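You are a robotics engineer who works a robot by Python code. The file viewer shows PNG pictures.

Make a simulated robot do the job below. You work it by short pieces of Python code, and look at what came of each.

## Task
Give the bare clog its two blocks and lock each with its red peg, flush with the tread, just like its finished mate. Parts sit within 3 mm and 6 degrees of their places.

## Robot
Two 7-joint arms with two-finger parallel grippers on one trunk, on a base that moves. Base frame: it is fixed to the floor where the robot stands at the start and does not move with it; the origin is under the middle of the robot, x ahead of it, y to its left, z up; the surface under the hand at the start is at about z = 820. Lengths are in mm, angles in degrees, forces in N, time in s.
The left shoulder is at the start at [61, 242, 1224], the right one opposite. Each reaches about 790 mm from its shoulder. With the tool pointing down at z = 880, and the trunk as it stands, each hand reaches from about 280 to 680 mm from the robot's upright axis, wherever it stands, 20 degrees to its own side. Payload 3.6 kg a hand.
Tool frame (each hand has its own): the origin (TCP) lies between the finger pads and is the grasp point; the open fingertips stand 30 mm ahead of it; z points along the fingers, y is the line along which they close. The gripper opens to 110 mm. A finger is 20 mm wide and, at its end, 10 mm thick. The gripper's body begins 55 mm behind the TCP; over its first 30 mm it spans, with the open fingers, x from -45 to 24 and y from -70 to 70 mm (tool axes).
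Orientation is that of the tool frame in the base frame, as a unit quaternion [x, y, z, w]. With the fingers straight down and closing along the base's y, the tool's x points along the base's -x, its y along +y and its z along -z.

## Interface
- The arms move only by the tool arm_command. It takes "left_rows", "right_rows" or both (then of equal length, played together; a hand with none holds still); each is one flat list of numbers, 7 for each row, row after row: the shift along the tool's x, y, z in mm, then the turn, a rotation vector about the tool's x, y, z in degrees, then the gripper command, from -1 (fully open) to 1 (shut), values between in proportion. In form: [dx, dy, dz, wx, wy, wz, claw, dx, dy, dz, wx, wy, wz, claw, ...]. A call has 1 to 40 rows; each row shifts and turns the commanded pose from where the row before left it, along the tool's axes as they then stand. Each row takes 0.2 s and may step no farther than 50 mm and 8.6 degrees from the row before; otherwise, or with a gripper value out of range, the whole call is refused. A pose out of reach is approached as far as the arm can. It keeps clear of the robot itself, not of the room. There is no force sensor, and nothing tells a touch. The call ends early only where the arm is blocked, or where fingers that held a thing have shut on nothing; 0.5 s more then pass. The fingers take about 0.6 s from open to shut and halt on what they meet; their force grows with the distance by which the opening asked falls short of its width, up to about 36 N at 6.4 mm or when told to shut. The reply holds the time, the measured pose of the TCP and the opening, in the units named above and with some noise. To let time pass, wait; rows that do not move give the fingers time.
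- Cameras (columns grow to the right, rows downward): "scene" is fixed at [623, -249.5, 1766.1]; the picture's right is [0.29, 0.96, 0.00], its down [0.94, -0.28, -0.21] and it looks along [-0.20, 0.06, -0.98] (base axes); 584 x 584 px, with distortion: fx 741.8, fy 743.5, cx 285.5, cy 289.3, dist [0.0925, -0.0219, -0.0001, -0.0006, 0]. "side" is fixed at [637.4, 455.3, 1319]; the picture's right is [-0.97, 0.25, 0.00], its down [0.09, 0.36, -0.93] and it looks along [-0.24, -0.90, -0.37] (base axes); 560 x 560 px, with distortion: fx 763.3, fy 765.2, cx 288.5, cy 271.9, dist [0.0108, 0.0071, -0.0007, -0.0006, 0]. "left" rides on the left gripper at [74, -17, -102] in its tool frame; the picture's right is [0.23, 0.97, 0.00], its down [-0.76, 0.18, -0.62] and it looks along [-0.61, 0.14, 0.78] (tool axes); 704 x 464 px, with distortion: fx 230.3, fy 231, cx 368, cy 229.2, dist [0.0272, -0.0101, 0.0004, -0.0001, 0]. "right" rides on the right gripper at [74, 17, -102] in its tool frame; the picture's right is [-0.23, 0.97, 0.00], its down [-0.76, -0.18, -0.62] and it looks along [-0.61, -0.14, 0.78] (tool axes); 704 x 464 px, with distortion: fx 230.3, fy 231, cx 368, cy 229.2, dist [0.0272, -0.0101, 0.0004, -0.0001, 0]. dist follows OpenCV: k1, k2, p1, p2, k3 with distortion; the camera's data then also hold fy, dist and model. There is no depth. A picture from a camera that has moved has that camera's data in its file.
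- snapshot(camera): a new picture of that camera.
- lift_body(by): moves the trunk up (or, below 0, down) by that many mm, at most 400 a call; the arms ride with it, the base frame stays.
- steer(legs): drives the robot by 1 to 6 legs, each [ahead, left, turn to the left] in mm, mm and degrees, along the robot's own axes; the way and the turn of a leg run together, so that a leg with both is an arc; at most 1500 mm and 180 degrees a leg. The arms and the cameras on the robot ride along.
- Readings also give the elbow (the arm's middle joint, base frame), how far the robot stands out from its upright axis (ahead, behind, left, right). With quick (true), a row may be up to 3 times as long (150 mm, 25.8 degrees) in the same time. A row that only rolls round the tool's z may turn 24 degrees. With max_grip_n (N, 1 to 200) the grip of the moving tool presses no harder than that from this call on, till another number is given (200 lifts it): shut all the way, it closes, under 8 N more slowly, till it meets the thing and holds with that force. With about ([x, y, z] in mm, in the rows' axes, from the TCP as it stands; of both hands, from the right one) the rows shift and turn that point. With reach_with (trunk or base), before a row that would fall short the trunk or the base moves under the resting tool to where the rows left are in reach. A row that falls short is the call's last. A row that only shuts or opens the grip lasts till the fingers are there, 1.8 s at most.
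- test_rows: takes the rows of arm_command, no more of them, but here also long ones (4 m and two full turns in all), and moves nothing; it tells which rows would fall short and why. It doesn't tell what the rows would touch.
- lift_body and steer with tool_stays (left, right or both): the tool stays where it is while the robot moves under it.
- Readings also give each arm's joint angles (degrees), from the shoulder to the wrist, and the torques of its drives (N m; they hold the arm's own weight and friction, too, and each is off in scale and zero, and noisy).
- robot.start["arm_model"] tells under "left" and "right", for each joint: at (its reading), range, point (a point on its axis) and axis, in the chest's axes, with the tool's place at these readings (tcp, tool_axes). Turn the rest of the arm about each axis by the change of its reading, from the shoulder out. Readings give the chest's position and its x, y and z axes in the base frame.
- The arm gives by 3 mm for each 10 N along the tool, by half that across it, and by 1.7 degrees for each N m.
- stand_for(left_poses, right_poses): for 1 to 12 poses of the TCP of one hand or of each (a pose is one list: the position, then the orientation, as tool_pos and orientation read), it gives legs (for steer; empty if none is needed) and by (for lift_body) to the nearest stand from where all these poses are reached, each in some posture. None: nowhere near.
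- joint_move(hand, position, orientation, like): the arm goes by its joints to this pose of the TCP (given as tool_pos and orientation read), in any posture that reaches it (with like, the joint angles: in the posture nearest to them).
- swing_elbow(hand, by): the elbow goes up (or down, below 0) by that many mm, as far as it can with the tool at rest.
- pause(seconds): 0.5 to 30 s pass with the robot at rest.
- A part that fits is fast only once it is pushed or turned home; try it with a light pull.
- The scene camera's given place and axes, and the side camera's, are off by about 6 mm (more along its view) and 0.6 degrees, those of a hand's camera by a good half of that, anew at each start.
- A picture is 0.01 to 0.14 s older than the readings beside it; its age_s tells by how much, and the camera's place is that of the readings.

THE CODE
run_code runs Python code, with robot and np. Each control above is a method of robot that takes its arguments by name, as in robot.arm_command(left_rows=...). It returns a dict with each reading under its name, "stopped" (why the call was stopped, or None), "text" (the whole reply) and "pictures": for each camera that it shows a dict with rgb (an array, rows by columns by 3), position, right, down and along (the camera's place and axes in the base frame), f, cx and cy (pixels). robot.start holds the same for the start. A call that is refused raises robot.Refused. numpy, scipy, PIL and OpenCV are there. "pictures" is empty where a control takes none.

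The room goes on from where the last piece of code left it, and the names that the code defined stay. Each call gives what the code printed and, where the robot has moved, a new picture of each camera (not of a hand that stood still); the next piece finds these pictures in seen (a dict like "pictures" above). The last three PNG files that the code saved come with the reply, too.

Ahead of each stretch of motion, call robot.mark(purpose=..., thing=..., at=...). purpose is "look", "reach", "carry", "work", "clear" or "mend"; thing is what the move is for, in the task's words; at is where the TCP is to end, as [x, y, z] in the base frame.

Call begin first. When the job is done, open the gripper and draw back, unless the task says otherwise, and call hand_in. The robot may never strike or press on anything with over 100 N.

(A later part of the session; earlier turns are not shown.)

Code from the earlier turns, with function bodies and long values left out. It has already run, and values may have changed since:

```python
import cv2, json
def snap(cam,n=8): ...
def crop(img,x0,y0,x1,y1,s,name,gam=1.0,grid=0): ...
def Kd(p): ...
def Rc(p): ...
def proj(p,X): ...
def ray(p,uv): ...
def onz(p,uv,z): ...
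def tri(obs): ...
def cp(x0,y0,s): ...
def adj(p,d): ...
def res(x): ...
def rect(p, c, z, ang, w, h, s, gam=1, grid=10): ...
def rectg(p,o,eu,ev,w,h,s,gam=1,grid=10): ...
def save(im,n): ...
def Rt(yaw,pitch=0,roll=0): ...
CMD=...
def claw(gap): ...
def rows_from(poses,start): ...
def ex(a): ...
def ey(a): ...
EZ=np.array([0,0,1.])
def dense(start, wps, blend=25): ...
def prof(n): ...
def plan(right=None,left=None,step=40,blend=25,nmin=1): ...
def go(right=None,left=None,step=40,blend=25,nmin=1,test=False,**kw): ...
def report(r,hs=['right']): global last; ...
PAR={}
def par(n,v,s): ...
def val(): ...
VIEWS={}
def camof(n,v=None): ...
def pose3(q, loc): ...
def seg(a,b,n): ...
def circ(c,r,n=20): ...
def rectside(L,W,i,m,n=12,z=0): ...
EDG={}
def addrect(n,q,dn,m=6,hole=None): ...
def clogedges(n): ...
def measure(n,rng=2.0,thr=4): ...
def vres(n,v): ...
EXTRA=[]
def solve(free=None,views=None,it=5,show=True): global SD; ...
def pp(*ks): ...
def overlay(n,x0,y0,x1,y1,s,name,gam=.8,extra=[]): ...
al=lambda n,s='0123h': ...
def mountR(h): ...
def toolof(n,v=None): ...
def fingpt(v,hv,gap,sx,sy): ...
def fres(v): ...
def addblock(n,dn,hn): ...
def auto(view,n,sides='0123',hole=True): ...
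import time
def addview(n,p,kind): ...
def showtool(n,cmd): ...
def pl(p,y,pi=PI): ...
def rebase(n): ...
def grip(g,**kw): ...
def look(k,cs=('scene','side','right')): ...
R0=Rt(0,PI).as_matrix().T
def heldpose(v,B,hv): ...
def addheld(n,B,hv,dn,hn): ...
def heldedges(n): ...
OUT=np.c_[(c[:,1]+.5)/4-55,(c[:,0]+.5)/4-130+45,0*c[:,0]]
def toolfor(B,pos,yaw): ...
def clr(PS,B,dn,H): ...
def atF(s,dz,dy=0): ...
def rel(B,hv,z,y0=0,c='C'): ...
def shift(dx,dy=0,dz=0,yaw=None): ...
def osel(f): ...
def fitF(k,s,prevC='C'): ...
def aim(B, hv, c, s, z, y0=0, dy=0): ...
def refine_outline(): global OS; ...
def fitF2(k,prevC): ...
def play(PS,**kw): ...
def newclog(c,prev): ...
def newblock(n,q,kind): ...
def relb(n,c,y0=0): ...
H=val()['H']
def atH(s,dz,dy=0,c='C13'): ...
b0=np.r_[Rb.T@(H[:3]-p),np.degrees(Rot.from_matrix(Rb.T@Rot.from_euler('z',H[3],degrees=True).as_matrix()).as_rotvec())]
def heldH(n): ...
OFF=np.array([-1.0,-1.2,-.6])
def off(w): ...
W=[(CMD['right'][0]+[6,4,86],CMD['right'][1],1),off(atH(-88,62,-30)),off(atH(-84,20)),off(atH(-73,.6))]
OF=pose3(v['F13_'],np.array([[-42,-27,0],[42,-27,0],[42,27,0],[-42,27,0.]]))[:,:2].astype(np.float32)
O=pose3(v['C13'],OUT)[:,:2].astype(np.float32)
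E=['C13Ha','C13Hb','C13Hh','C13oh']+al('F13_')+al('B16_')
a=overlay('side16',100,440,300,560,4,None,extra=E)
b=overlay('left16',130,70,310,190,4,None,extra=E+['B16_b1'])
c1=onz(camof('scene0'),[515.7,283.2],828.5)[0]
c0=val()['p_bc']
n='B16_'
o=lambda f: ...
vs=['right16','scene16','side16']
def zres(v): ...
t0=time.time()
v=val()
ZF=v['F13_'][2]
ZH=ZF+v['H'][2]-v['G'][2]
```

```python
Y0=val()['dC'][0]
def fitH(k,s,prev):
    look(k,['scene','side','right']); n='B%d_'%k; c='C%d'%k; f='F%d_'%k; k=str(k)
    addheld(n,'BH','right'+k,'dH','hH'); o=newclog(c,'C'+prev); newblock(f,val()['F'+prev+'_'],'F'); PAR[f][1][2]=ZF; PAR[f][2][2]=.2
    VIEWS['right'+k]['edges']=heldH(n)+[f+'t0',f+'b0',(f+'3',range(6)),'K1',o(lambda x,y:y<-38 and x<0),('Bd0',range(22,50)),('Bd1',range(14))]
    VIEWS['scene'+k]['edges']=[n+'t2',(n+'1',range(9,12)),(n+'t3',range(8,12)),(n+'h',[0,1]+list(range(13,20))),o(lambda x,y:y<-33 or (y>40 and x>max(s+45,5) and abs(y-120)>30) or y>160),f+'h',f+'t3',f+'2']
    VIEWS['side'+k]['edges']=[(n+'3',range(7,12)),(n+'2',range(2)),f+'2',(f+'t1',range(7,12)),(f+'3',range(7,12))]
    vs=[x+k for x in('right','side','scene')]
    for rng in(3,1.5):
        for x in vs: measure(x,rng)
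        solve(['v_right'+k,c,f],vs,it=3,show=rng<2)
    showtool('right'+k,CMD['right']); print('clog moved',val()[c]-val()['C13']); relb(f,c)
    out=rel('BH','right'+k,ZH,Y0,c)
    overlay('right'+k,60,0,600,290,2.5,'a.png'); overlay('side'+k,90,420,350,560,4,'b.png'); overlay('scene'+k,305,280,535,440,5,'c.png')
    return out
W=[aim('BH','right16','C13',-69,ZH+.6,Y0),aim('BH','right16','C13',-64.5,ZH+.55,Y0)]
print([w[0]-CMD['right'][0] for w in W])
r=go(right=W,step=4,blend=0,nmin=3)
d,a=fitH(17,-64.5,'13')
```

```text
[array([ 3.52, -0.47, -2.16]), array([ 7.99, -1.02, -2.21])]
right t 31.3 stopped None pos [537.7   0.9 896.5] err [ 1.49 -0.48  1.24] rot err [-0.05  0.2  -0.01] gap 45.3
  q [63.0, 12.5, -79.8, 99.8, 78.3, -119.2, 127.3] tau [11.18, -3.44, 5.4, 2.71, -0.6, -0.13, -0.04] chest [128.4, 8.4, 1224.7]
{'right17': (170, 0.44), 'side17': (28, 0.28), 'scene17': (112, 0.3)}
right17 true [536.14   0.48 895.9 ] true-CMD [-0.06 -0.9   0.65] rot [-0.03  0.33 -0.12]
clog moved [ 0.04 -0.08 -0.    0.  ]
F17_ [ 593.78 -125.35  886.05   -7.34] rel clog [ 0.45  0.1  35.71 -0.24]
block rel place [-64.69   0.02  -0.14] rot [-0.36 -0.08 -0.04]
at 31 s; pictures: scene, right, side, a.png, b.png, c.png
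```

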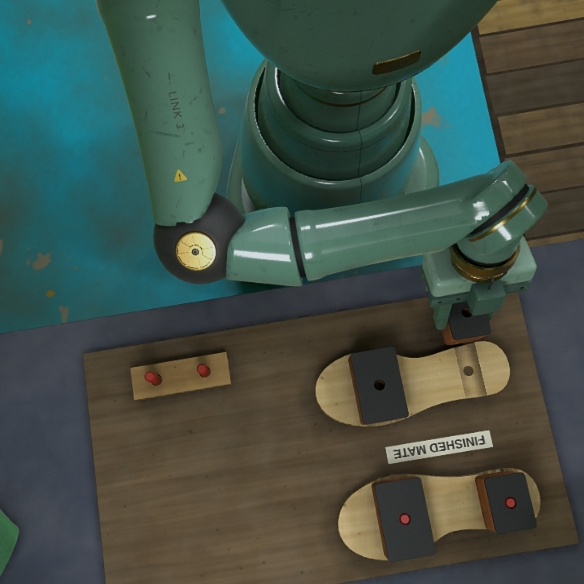

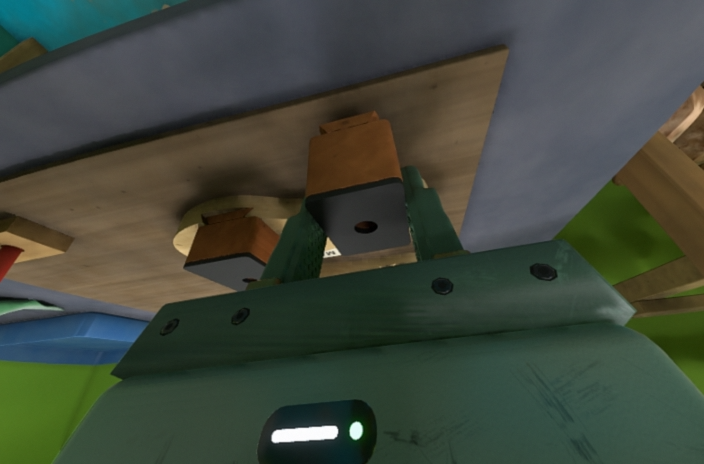

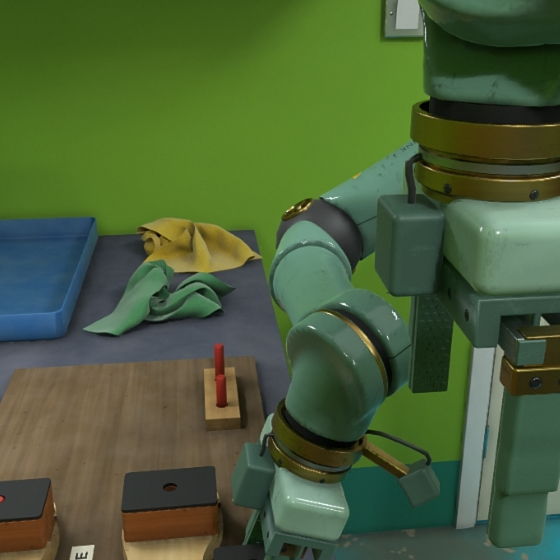

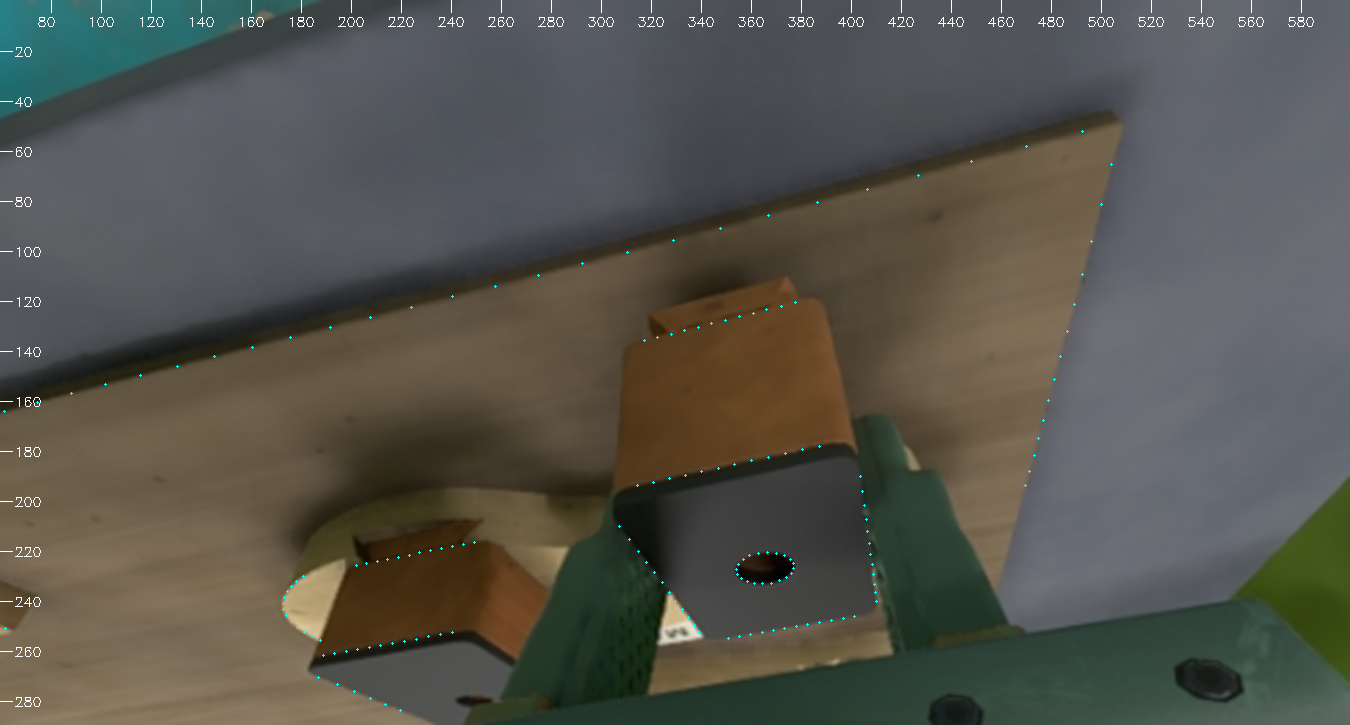

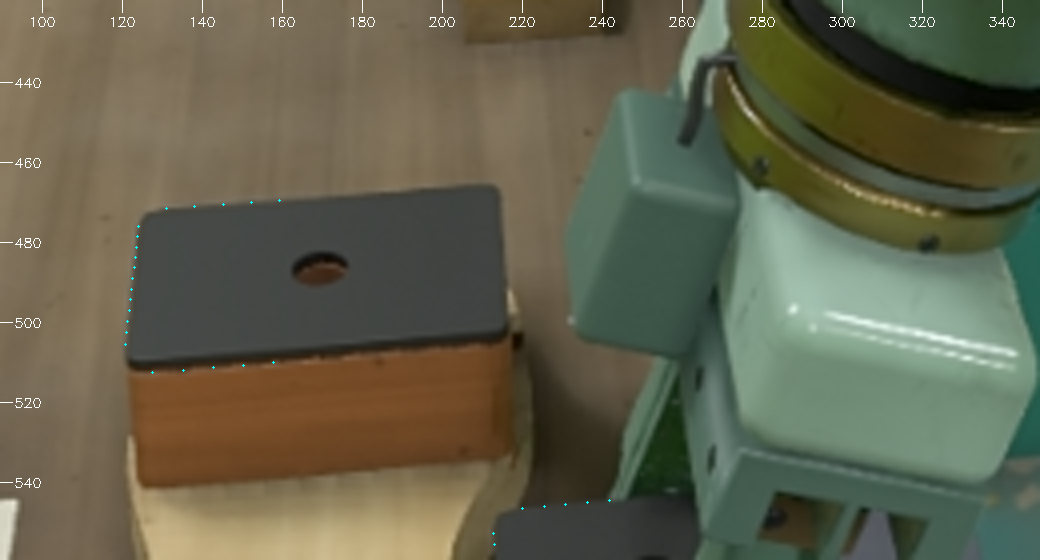

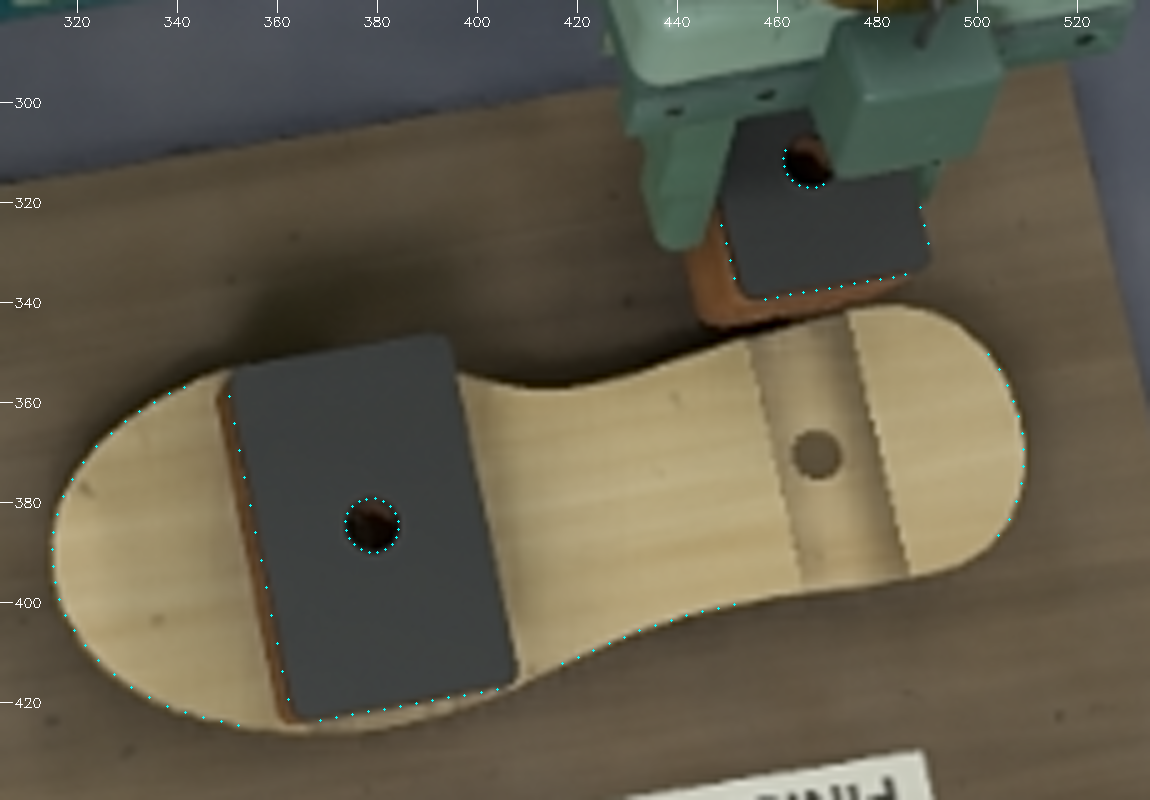

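```python
A=lambda s,dz,k=17: aim('BH','right%d'%k,'C%d'%k,s,ZH+dz,Y0)
PS=[A(-63.5,.45),A(-61,.5),A(-58,.4),A(-54.5,.15),A(-50.5,.05),A(-46.5,.05),A(-44,.05)]
print([w[0]-CMD['right'][0] for w in PS])
r=play(PS)
d,a=fitH(18,-44,'17')
```

```text
[array([ 1.18, -0.17,  0.6 ]), array([ 3.66, -0.48,  0.65]), array([ 6.64, -0.85,  0.55]), array([10.11, -1.29,  0.3 ]), array([14.08, -1.78,  0.2 ]), array([18.05, -2.27,  0.2 ]), array([20.53, -2.58,  0.2 ])]
right t 33.1 stopped None pos [557.6  -1.9 896.4] err [ 0.86 -0.7   0.94] rot err [ 0.16  0.01 -0.06] gap 45.3
  q [63.4, 12.5, -78.3, 96.2, 76.7, -115.8, 122.3] tau [11.01, -2.69, 4.92, 2.22, -0.52, -0.21, -0.01] chest [128.1, 8.5, 1224.7]
{'right18': (158, 0.46), 'side18': (28, 0.26), 'scene18': (109, 0.34)}
right18 true [556.49  -1.82 896.13] true-CMD [-0.25 -0.62  0.67] rot [ 0.15  0.23 -0.16]
clog moved [ 0.14  0.07 -0.01 -0.23]
F18_ [ 593.87 -125.2   885.98   -7.53] rel clog [ 0.44  0.11 35.65 -0.21]
block rel place [-44.77  -0.09   0.08] rot [ 0.19 -0.08  0.19]
at 33 s; pictures: scene, right, side, a.png, b.png, c.png
```

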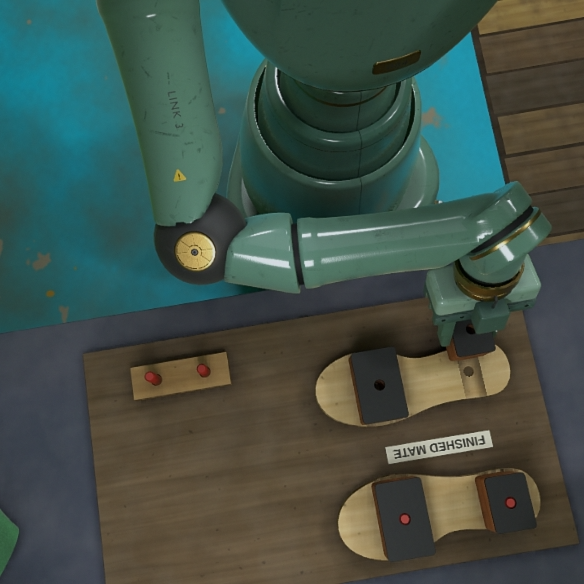

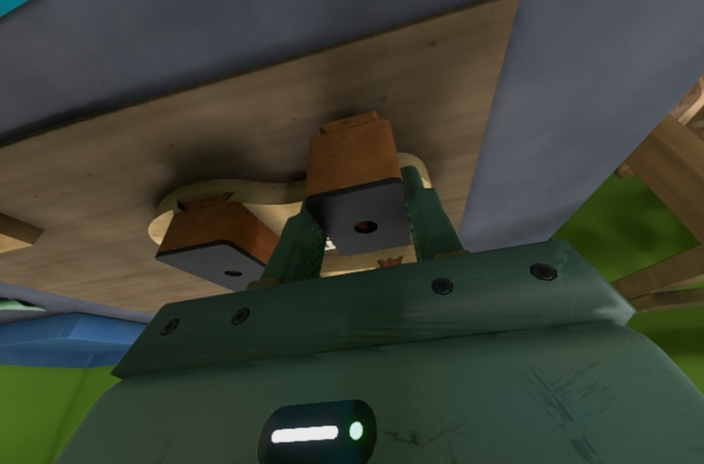

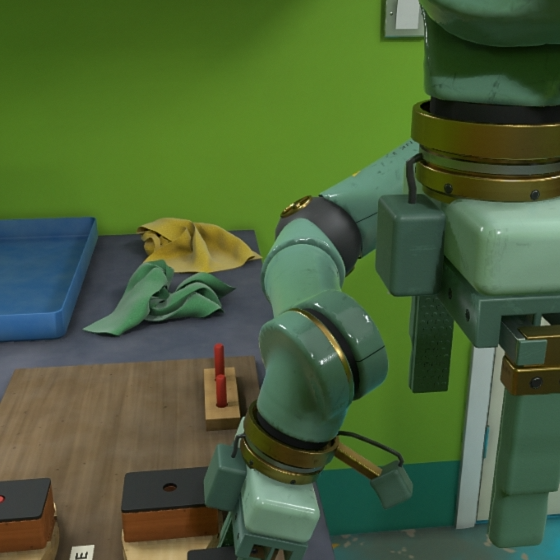

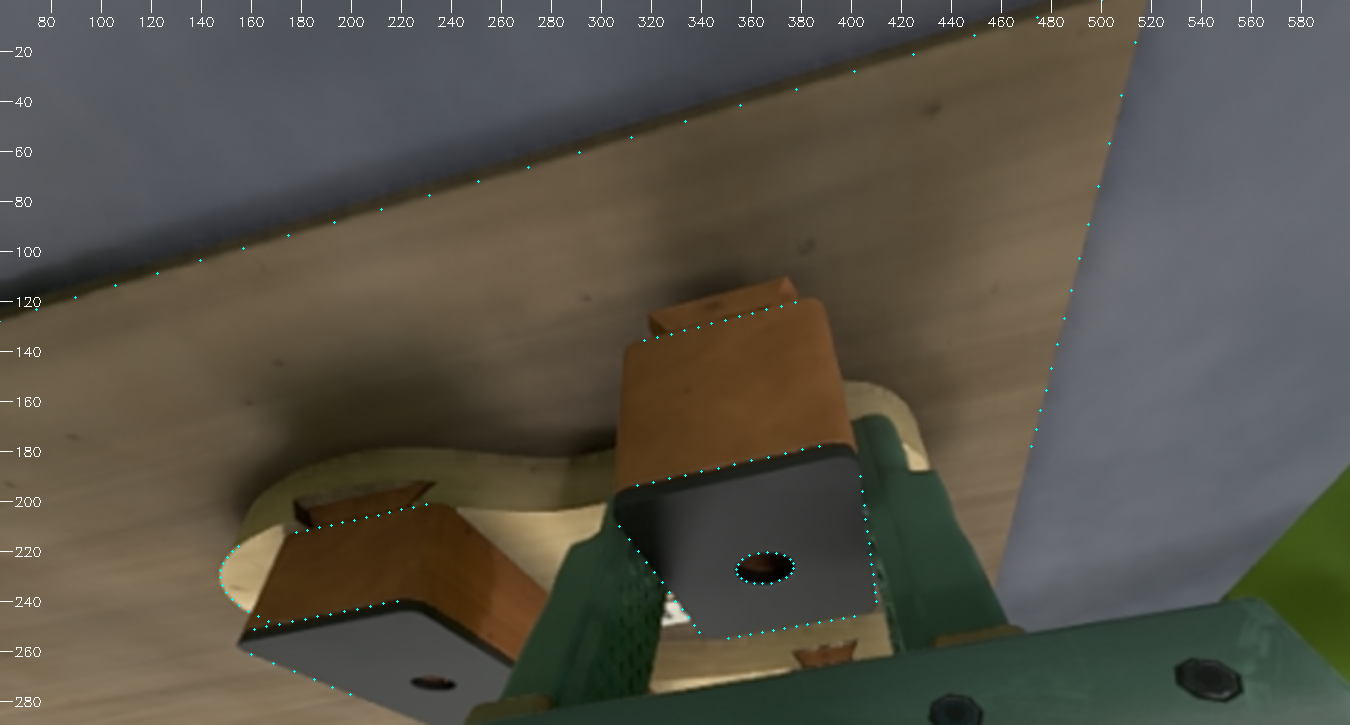

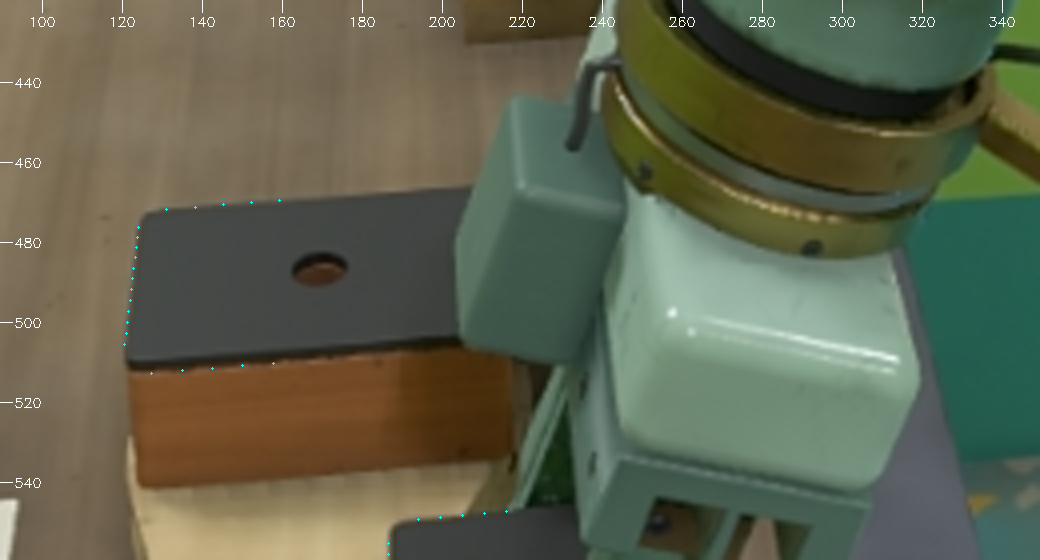

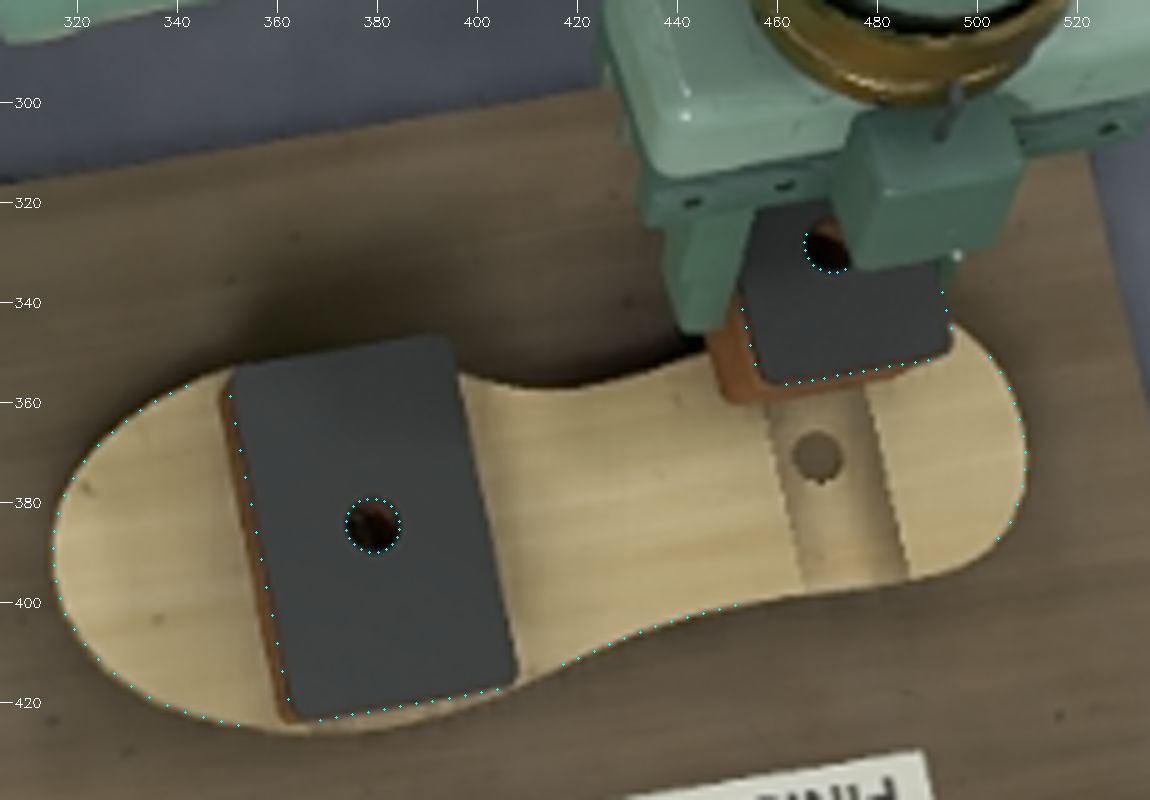

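```python
def fitH(k,s,prev):
    look(k,['scene','side','right']); n='B%d_'%k; c='C%d'%k; f='F%d_'%k; k=str(k)
    addheld(n,'BH','right'+k,'dH','hH'); o=newclog(c,'C'+prev); newblock(f,val()['F'+prev+'_'],'F'); PAR[f][1][2]=ZF; PAR[f][2][2]=.2
    VIEWS['right'+k]['edges']=heldH(n)+[f+'t0',f+'b0',f+'3',f+'h',o(lambda x,y:(y<-42 and x<0) or (40<y<80 and x<0) or (y>152 and x<-5)),('Bd0',range(22,50)),('Bd1',range(14))]
    VIEWS['scene'+k]['edges']=[n+'2',(n+'1',range(10,12)),(n+'t3',range(9,12)),o(lambda x,y:y<-33 or (40<y<90 and x>5) or (y>155 and x>5)),f+'h',f+'t3',f+'2']
    VIEWS['side'+k]['edges']=[(n+'3',range(8,12)),f+'2',(f+'t1',range(9,12)),(f+'3',range(9,12))]
    vs=[x+k for x in('right','side','scene')]
    for rng in(3,1.5):
        for x in vs: measure(x,rng)
        solve(['v_right'+k,c,f],vs,it=3,show=rng<2)
    showtool('right'+k,CMD['right']); print('clog moved',val()[c]-val()['C13']); relb(f,c)
    out=rel('BH','right'+k,ZH,Y0,c)
    overlay('right'+k,40,0,580,290,2.5,'a.png'); overlay('side'+k,90,420,350,560,4,'b.png'); overlay('scene'+k,305,280,535,440,5,'c.png')
    return out
r=go(right=[A(-39,0.0,18),A(-4.5,0.0,18)],step=5.5,blend=0)
d,a=fitH(19,-4.5,'18')
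```

```text
right t 35.5 stopped None pos [596.5  -7.7 896.1] err [-0.19 -1.48  0.72] rot err [ 0.24 -0.2  -0.  ] gap 45.3
  q [64.8, 11.2, -76.0, 87.9, 74.8, -110.4, 113.3] tau [11.67, -2.75, 4.8, 2.23, -0.59, -0.13, -0.12] chest [128.1, 8.6, 1224.7]
{'right19': (163, 0.53), 'side19': (22, 0.2), 'scene19': (91, 0.45)}
right19 true [595.92  -7.19 896.01] true-CMD [-0.77 -0.97  0.63] rot [ 0.29  0.07 -0.05]
clog moved [ 0.4  -0.04 -0.02 -0.34]
F19_ [ 594.01 -125.32  886.07   -7.5 ] rel clog [ 0.31  0.08 35.74 -0.07]
block rel place [-5.48 -0.33 -0.02] rot [ 0.16 -0.14  0.22]
at 36 s; pictures: scene, right, side, a.png, b.png, c.png
```

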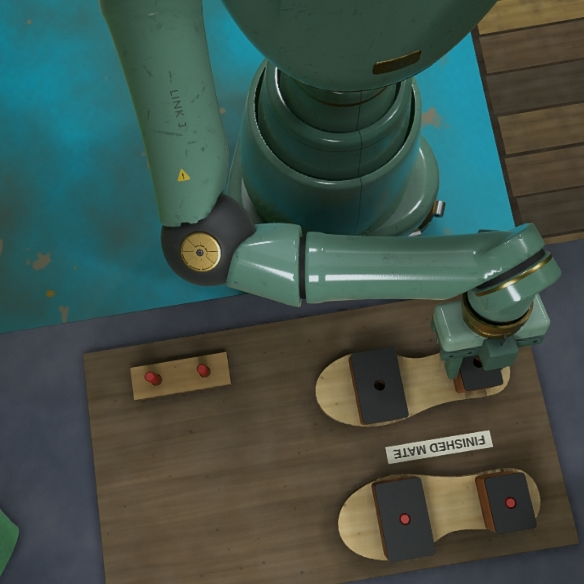

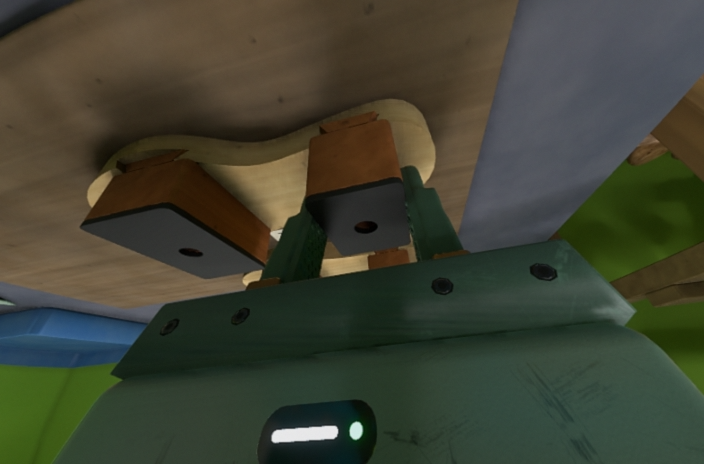

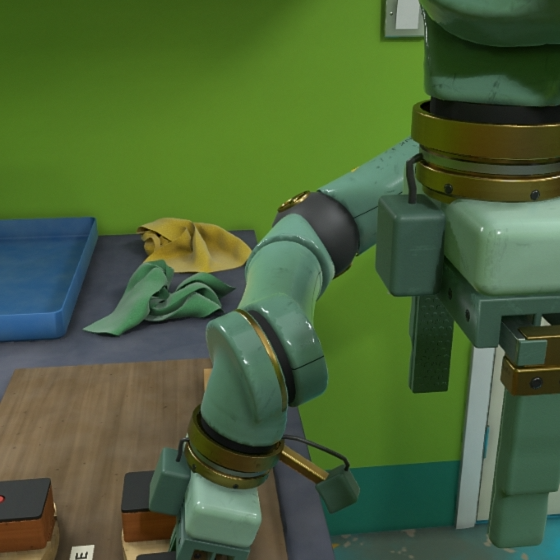

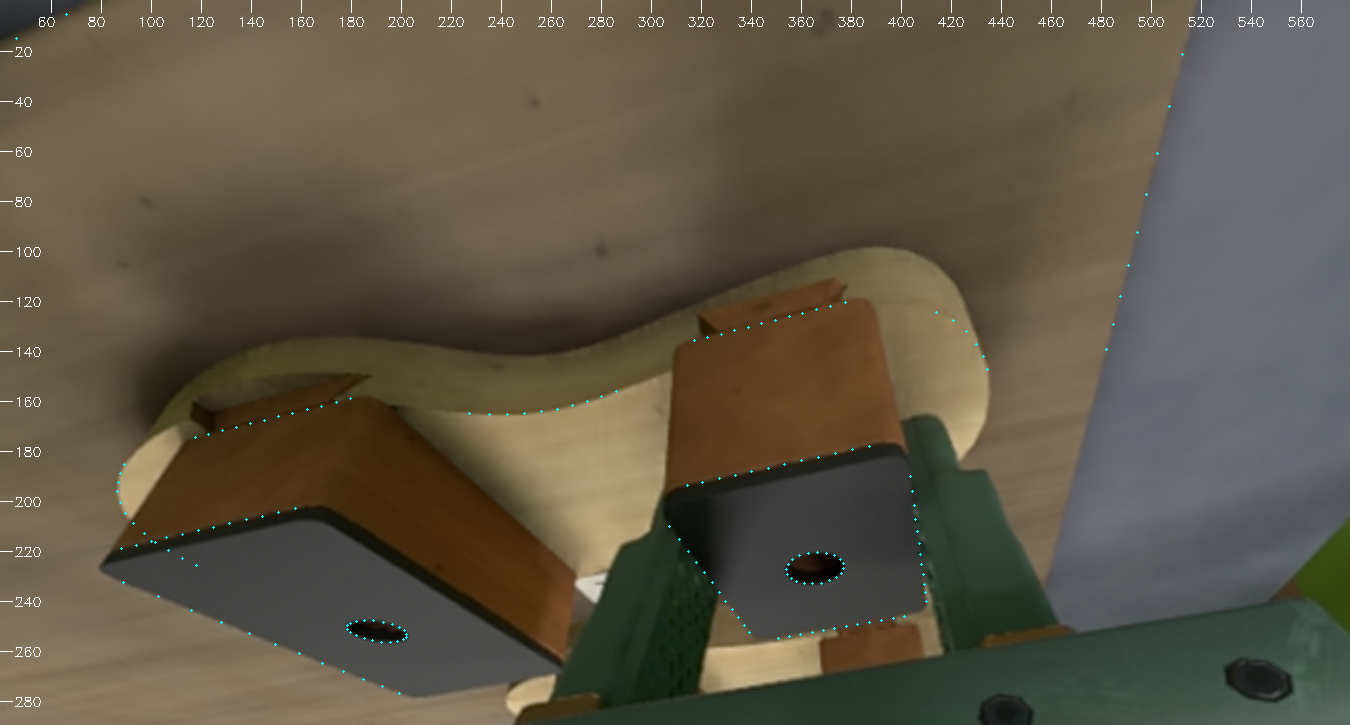

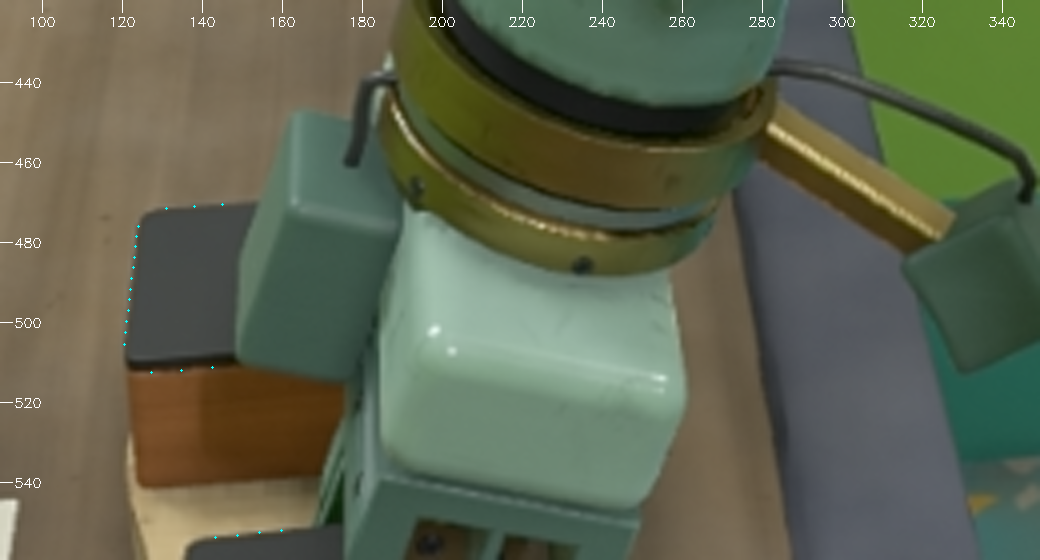

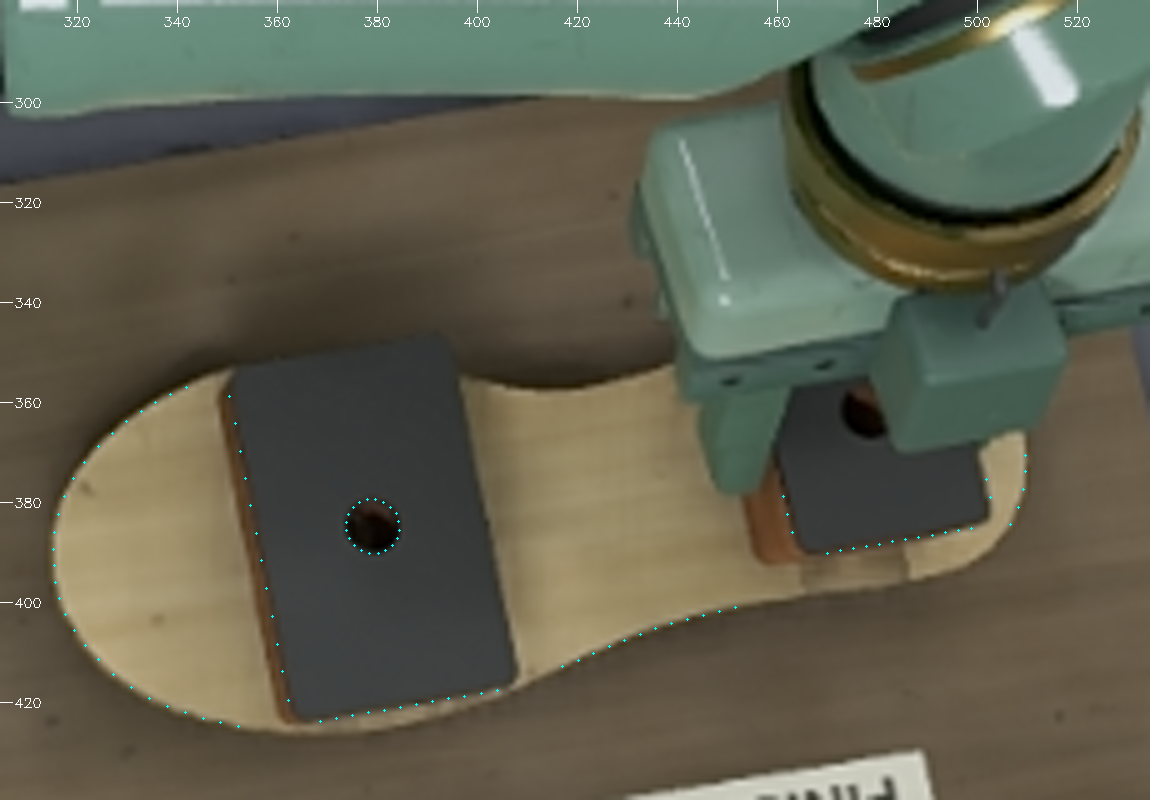

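```python
r=go(right=[(shift(5.5,.1,0,yaw=-7.4),CMD['right'][1],1)],step=3,blend=0)
d,a=fitH(20,0,'19')
```

```text
right t 36.2 stopped None pos [602.5  -8.4 896.6] err [ 0.34 -1.57  1.22] rot err [ 0.24 -0.2  -0.  ] gap 45.3
  q [65.1, 10.8, -75.8, 86.4, 74.5, -109.5, 112.0] tau [11.58, -2.6, 4.51, 2.63, -0.43, -0.2, -0.02] chest [128.1, 8.5, 1224.7]
{'right20': (162, 0.51), 'side20': (22, 0.34), 'scene20': (92, 0.38)}
right20 true [601.57  -7.43 895.96] true-CMD [-0.59 -0.6   0.58] rot [ 0.28  0.06 -0.1 ]
clog moved [ 0.39 -0.06 -0.01 -0.29]
F20_ [ 593.99 -125.37  886.01   -7.55] rel clog [ 0.32  0.05 35.67 -0.17]
block rel place [ 0.26  0.18 -0.07] rot [ 0.15 -0.16  0.12]
at 36 s; pictures: scene, right, side, a.png, b.png, c.png
```

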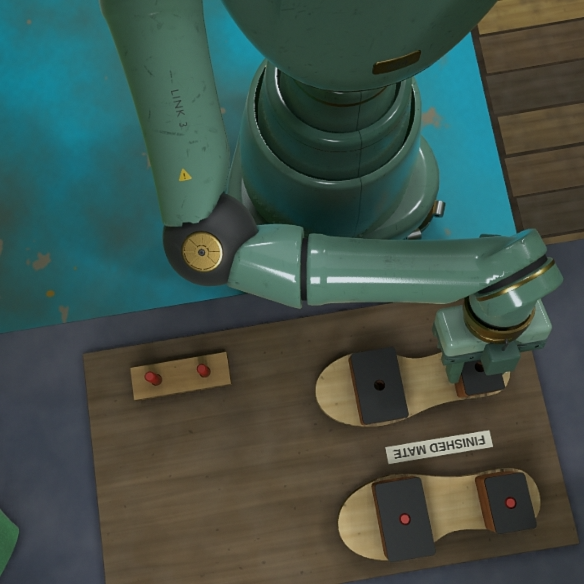

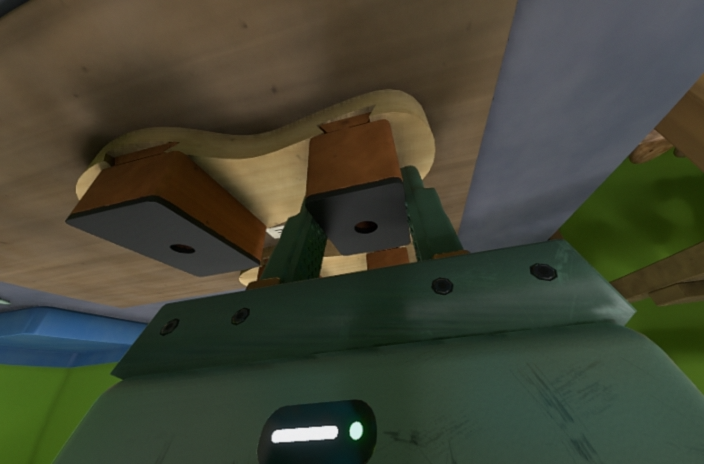

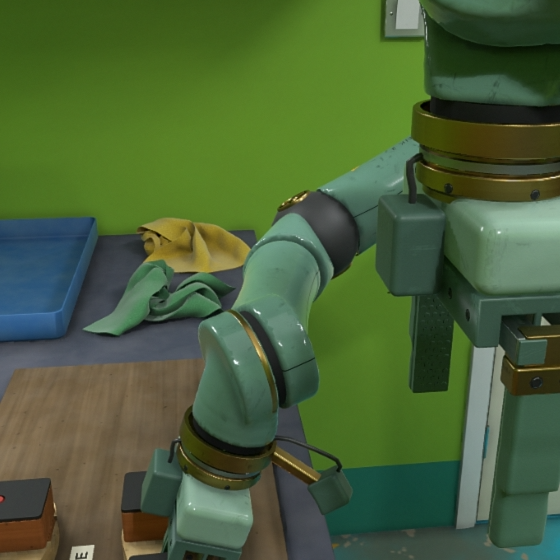

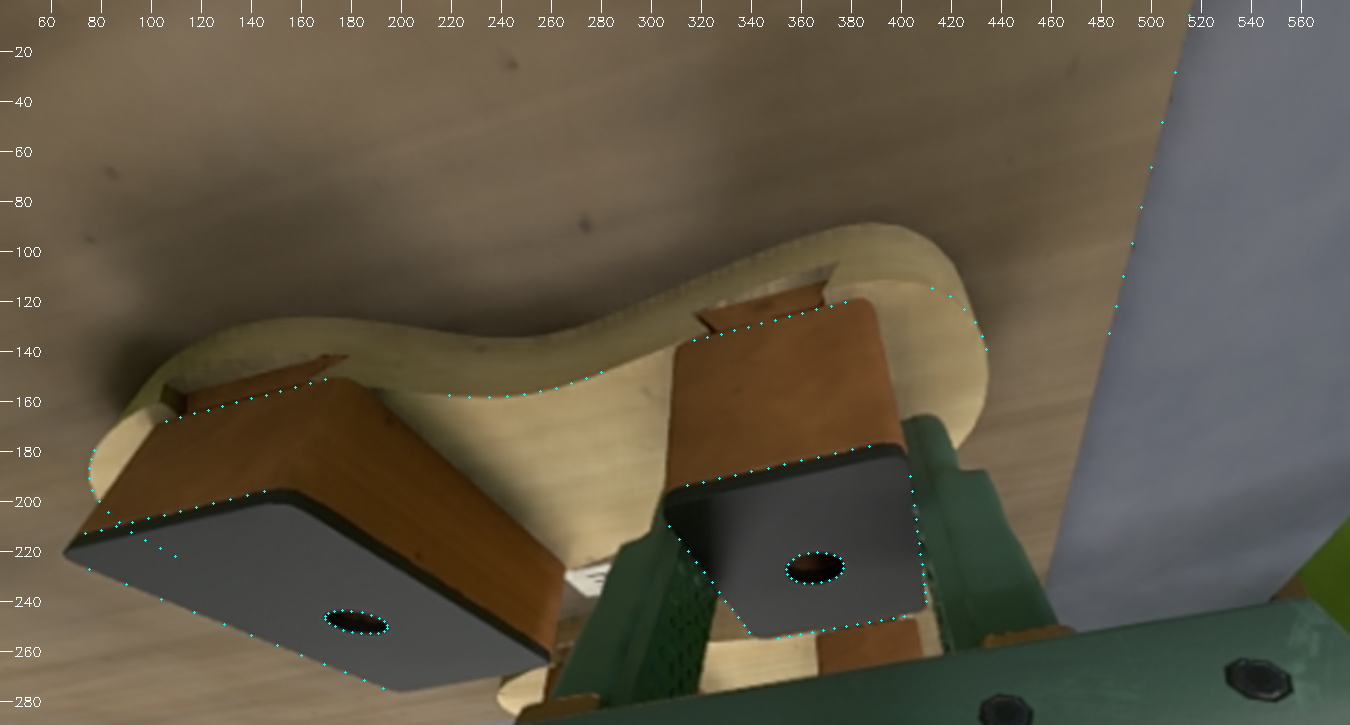

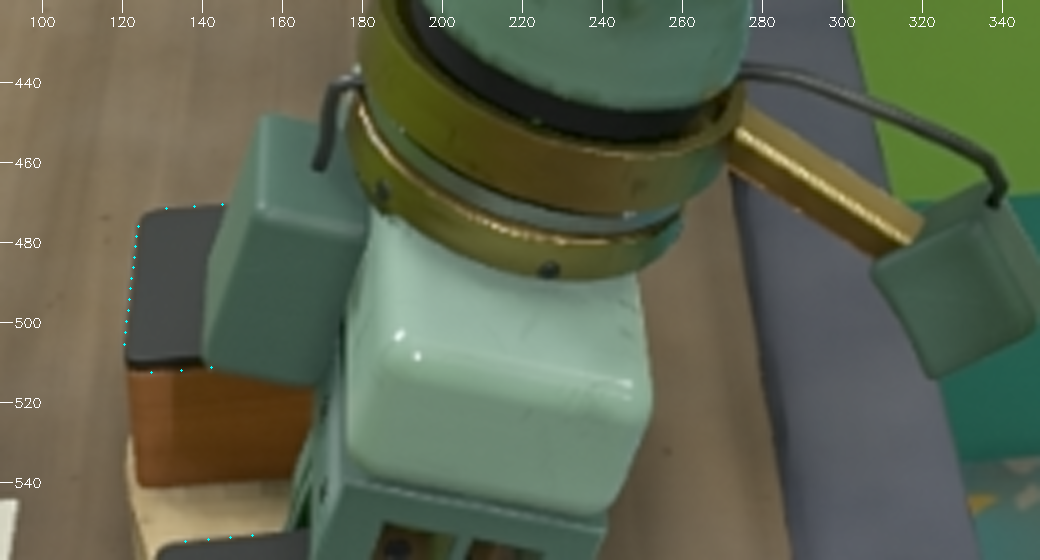

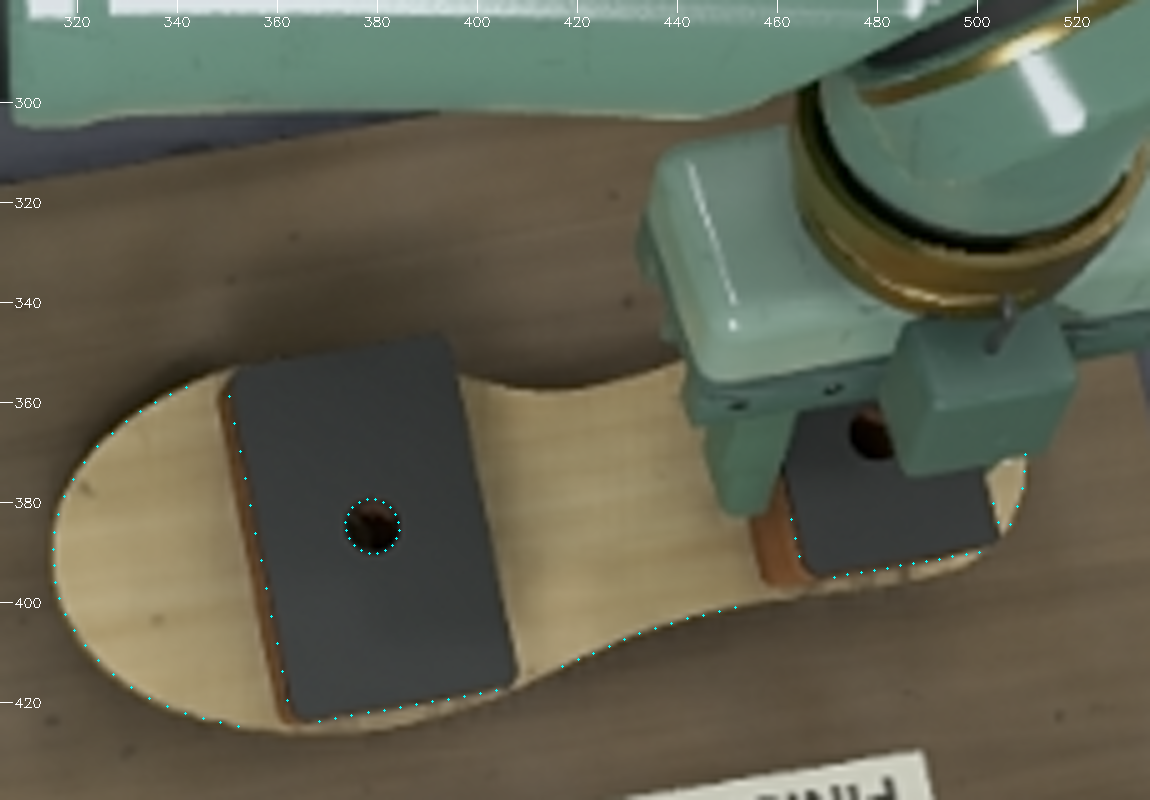

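```python
par('rpeg',5.7,1)
def cylsil(top,ax,r,cam,s,z0,z1,n=12):
    X=top-np.linspace(z0,z1,n)[:,None]*ax; d=cam-X; d-=(d@ax)[:,None]*ax; D=np.linalg.norm(d,axis=1)[:,None]; u=d/D; w=np.cross(ax,u)
    return X+r*(u*r/D+s*w*np.sqrt(1-(r/D)**2))
def axof(q): a=np.array([np.tan(np.radians(q[0])),np.tan(np.radians(q[1])),1]); return a/np.linalg.norm(a)
def pegedges(P,view,z0,z1):
    out=[]
    for s,sn in((1,'a'),(-1,'b')):
        EDG[P+view+sn]=lambda v,s=s: cylsil(v['p_'+P],axof(v['t_'+P]),v['rpeg'][0],camof(view,v)['position'],s,z0,z1); out.append(P+view+sn)
    return out
par('t_P1',[0,0],5);par('t_P2',[0,0],5)
for view,P,z0,z1 in[('right13','P1',4,42),('right14','P1',4,42),('right13','P2',4,22),('side0','P1',4,24),('side0','P2',8,34),('left0','P1',4,42),('left0','P2',4,33),('right7','P2',5,34),('right1','P2',3,33)]:
    VIEWS[view]['edges']+=pegedges(P,view,z0,z1); measure(view,2)
solve(['p_P1','p_P2','t_P1','t_P2','rpeg'],show=False); pp('p_P1','p_P2','t_P1','t_P2','rpeg','rh','rc')
v=val(); c=camof('right14'); d=c['position']-v['p_P1']; d[2]=0; d/=np.linalg.norm(d)
save(rectg(c,v['p_P1']-20*EZ,np.cross(EZ,d),-EZ,36,70,12,.7,2),'a.png')
P1=v['p_P1'];P2=v['p_P2'];C=v['C20']; HF=v['F20_'][:3]; HH=np.r_[(C[:3]+Y0*ey(C[3]))[:2],ZH]; RP=Rt(-7.5,0)
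W=[(CMD['right'][0]+[-8,0,60],CMD['right'][1],0),(P2+[0,0,70],RP,0),(P2+[0,0,14],RP,0),(P2+[0,0,90],RP,0),(HF+[0,0,90],RP,0),(HF+[0,0,30],RP,0),(HF+[0,0,70],RP,0),(P1+[0,0,70],RP,0),(P1+[0,0,14],RP,0),(P1+[0,0,100],RP,0),(HH+[0,0,100],RP,0),(HH+[0,0,30],RP,0),(HH+[-60,-100,150],RP,0)]
print(robot.test_rows(right_rows=rows_from(W,CMD['right']))['text'])
```

```text
p_P1 [ 504.47 -379.13  891.71] +- [0.06 0.13 0.21]
p_P2 [ 512.61 -319.86  881.8 ] +- [0.08 0.15 0.23]
t_P1 [-0.03 -0.35] +- [0.14 0.55]
t_P2 [-0.06  0.36] +- [0.25 0.48]
rpeg [5.89] +- [0.02]
rh [6.26] +- None
rc [6.05] +- None
every row is in reach
at 36 s; pictures: scene, side, a.png
```

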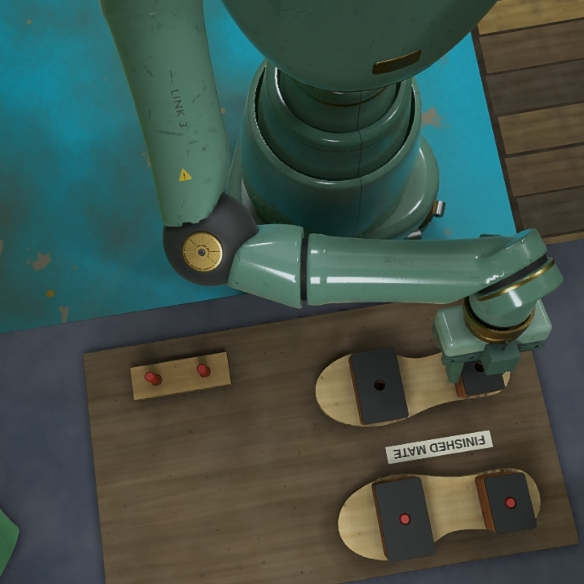

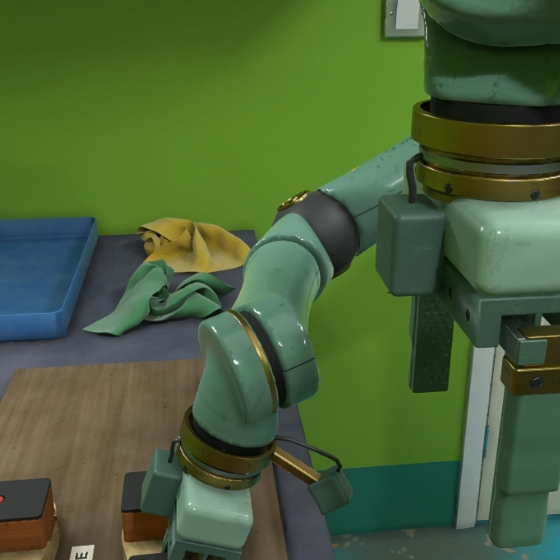

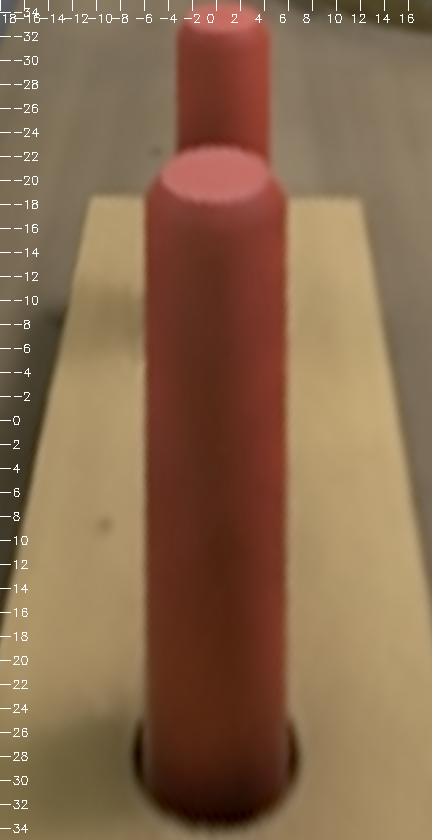

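```python
p0=CMD['right'][0].copy(); Rn=CMD['right'][1]
robot.mark(purpose='clear',thing='heel block',at=[float(x) for x in p0+[-6,0,56]])
r=play([(p0,Rn,claw(68))])
OFF=np.array([-.6,-.3,.3]); GP=P2+[0,0,13]-OFF
robot.mark(purpose='reach',thing='short red peg',at=[float(x) for x in GP])
W=[(p0+[-6,0,62],Rn,claw(68)),(GP+[3,12,56],RP,claw(36)),(GP+[0,0,30],RP,claw(36))]
r=go(right=W,step=38,blend=18)
look(21,['scene','side','right','left'])
o=newclog('C21','C20'); newblock('F21_',val()['F20_'],'F'); newblock('H21_',np.r_[HH,-7.3],'H'); PAR['H21_'][2][2]=.2
VIEWS['scene21']['edges']=auto('scene21','F21_')+auto('scene21','H21_')+[o(lambda x,y:abs(y-3)>36 and not 90<y<158)]
VIEWS['side21']['edges']=auto('side21','F21_')+['H21_3']
VIEWS['right21']['edges']=['K0','K1',('K3',range(12))]+pegedges('P1','right21',4,40)+pegedges('P2','right21',4,32)
vs=['scene21','side21','right21']
for rng in(3,1.5):
    for x in vs: measure(x,rng)
    solve(['C21','F21_','H21_','v_right21'],vs,it=3)
relb('F21_','C21'); relb('H21_','C21',Y0); showtool('right21',CMD['right'])
overlay('right21',180,40,500,280,4,'a.png',extra=al('K','0123')+[np.array([P1,P2])]); overlay('scene21',300,320,520,440,6,'b.png'); overlay('side21',150,290,290,440,6,'c.png',extra=[np.array([P1,P2])])
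```

```text
right t 36.8 stopped None pos [603.2  -6.7 894.8] err [ 1.04  0.13 -0.58] rot err [ 0.24 -0.2  -0.  ] gap 68.0
  q [65.1, 10.8, -75.8, 86.3, 74.4, -109.4, 111.9] tau [11.87, -3.34, 4.93, 2.48, -0.36, -0.16, -0.06] chest [128.4, 8.5, 1224.7]
right t 39.8 stopped None pos [ 513.6 -321.5  922.4] err [ 0.39 -1.94 -2.1 ] rot err [ 0.14  0.34 -0.18] gap 37.3
  q [55.7, 62.2, -59.7, 109.8, 106.2, -109.0, 85.4] tau [8.85, 6.68, 5.42, 1.75, -0.05, -0.11, -0.01] chest [128.0, 9.3, 1226.4]
{'scene21': (174, 0.64), 'side21': (80, 0.27), 'right21': (81, 0.34)}
{'scene21': (165, 0.29), 'side21': (80, 0.27), 'right21': (82, 0.33)}
F21_ [ 593.96 -125.34  886.1    -7.53] rel clog [ 0.41  0.07 35.8  -0.19]
H21_ [608.79  -8.42 895.99  -7.17] rel clog [ 0.2   0.17 45.69  0.16]
right21 true [ 513.67 -320.21  923.17] true-CMD [ 0.46 -0.65 -1.33] rot [0.23 0.41 0.01]
at 40 s; pictures: scene, right, side, a.png, b.png, c.png
```

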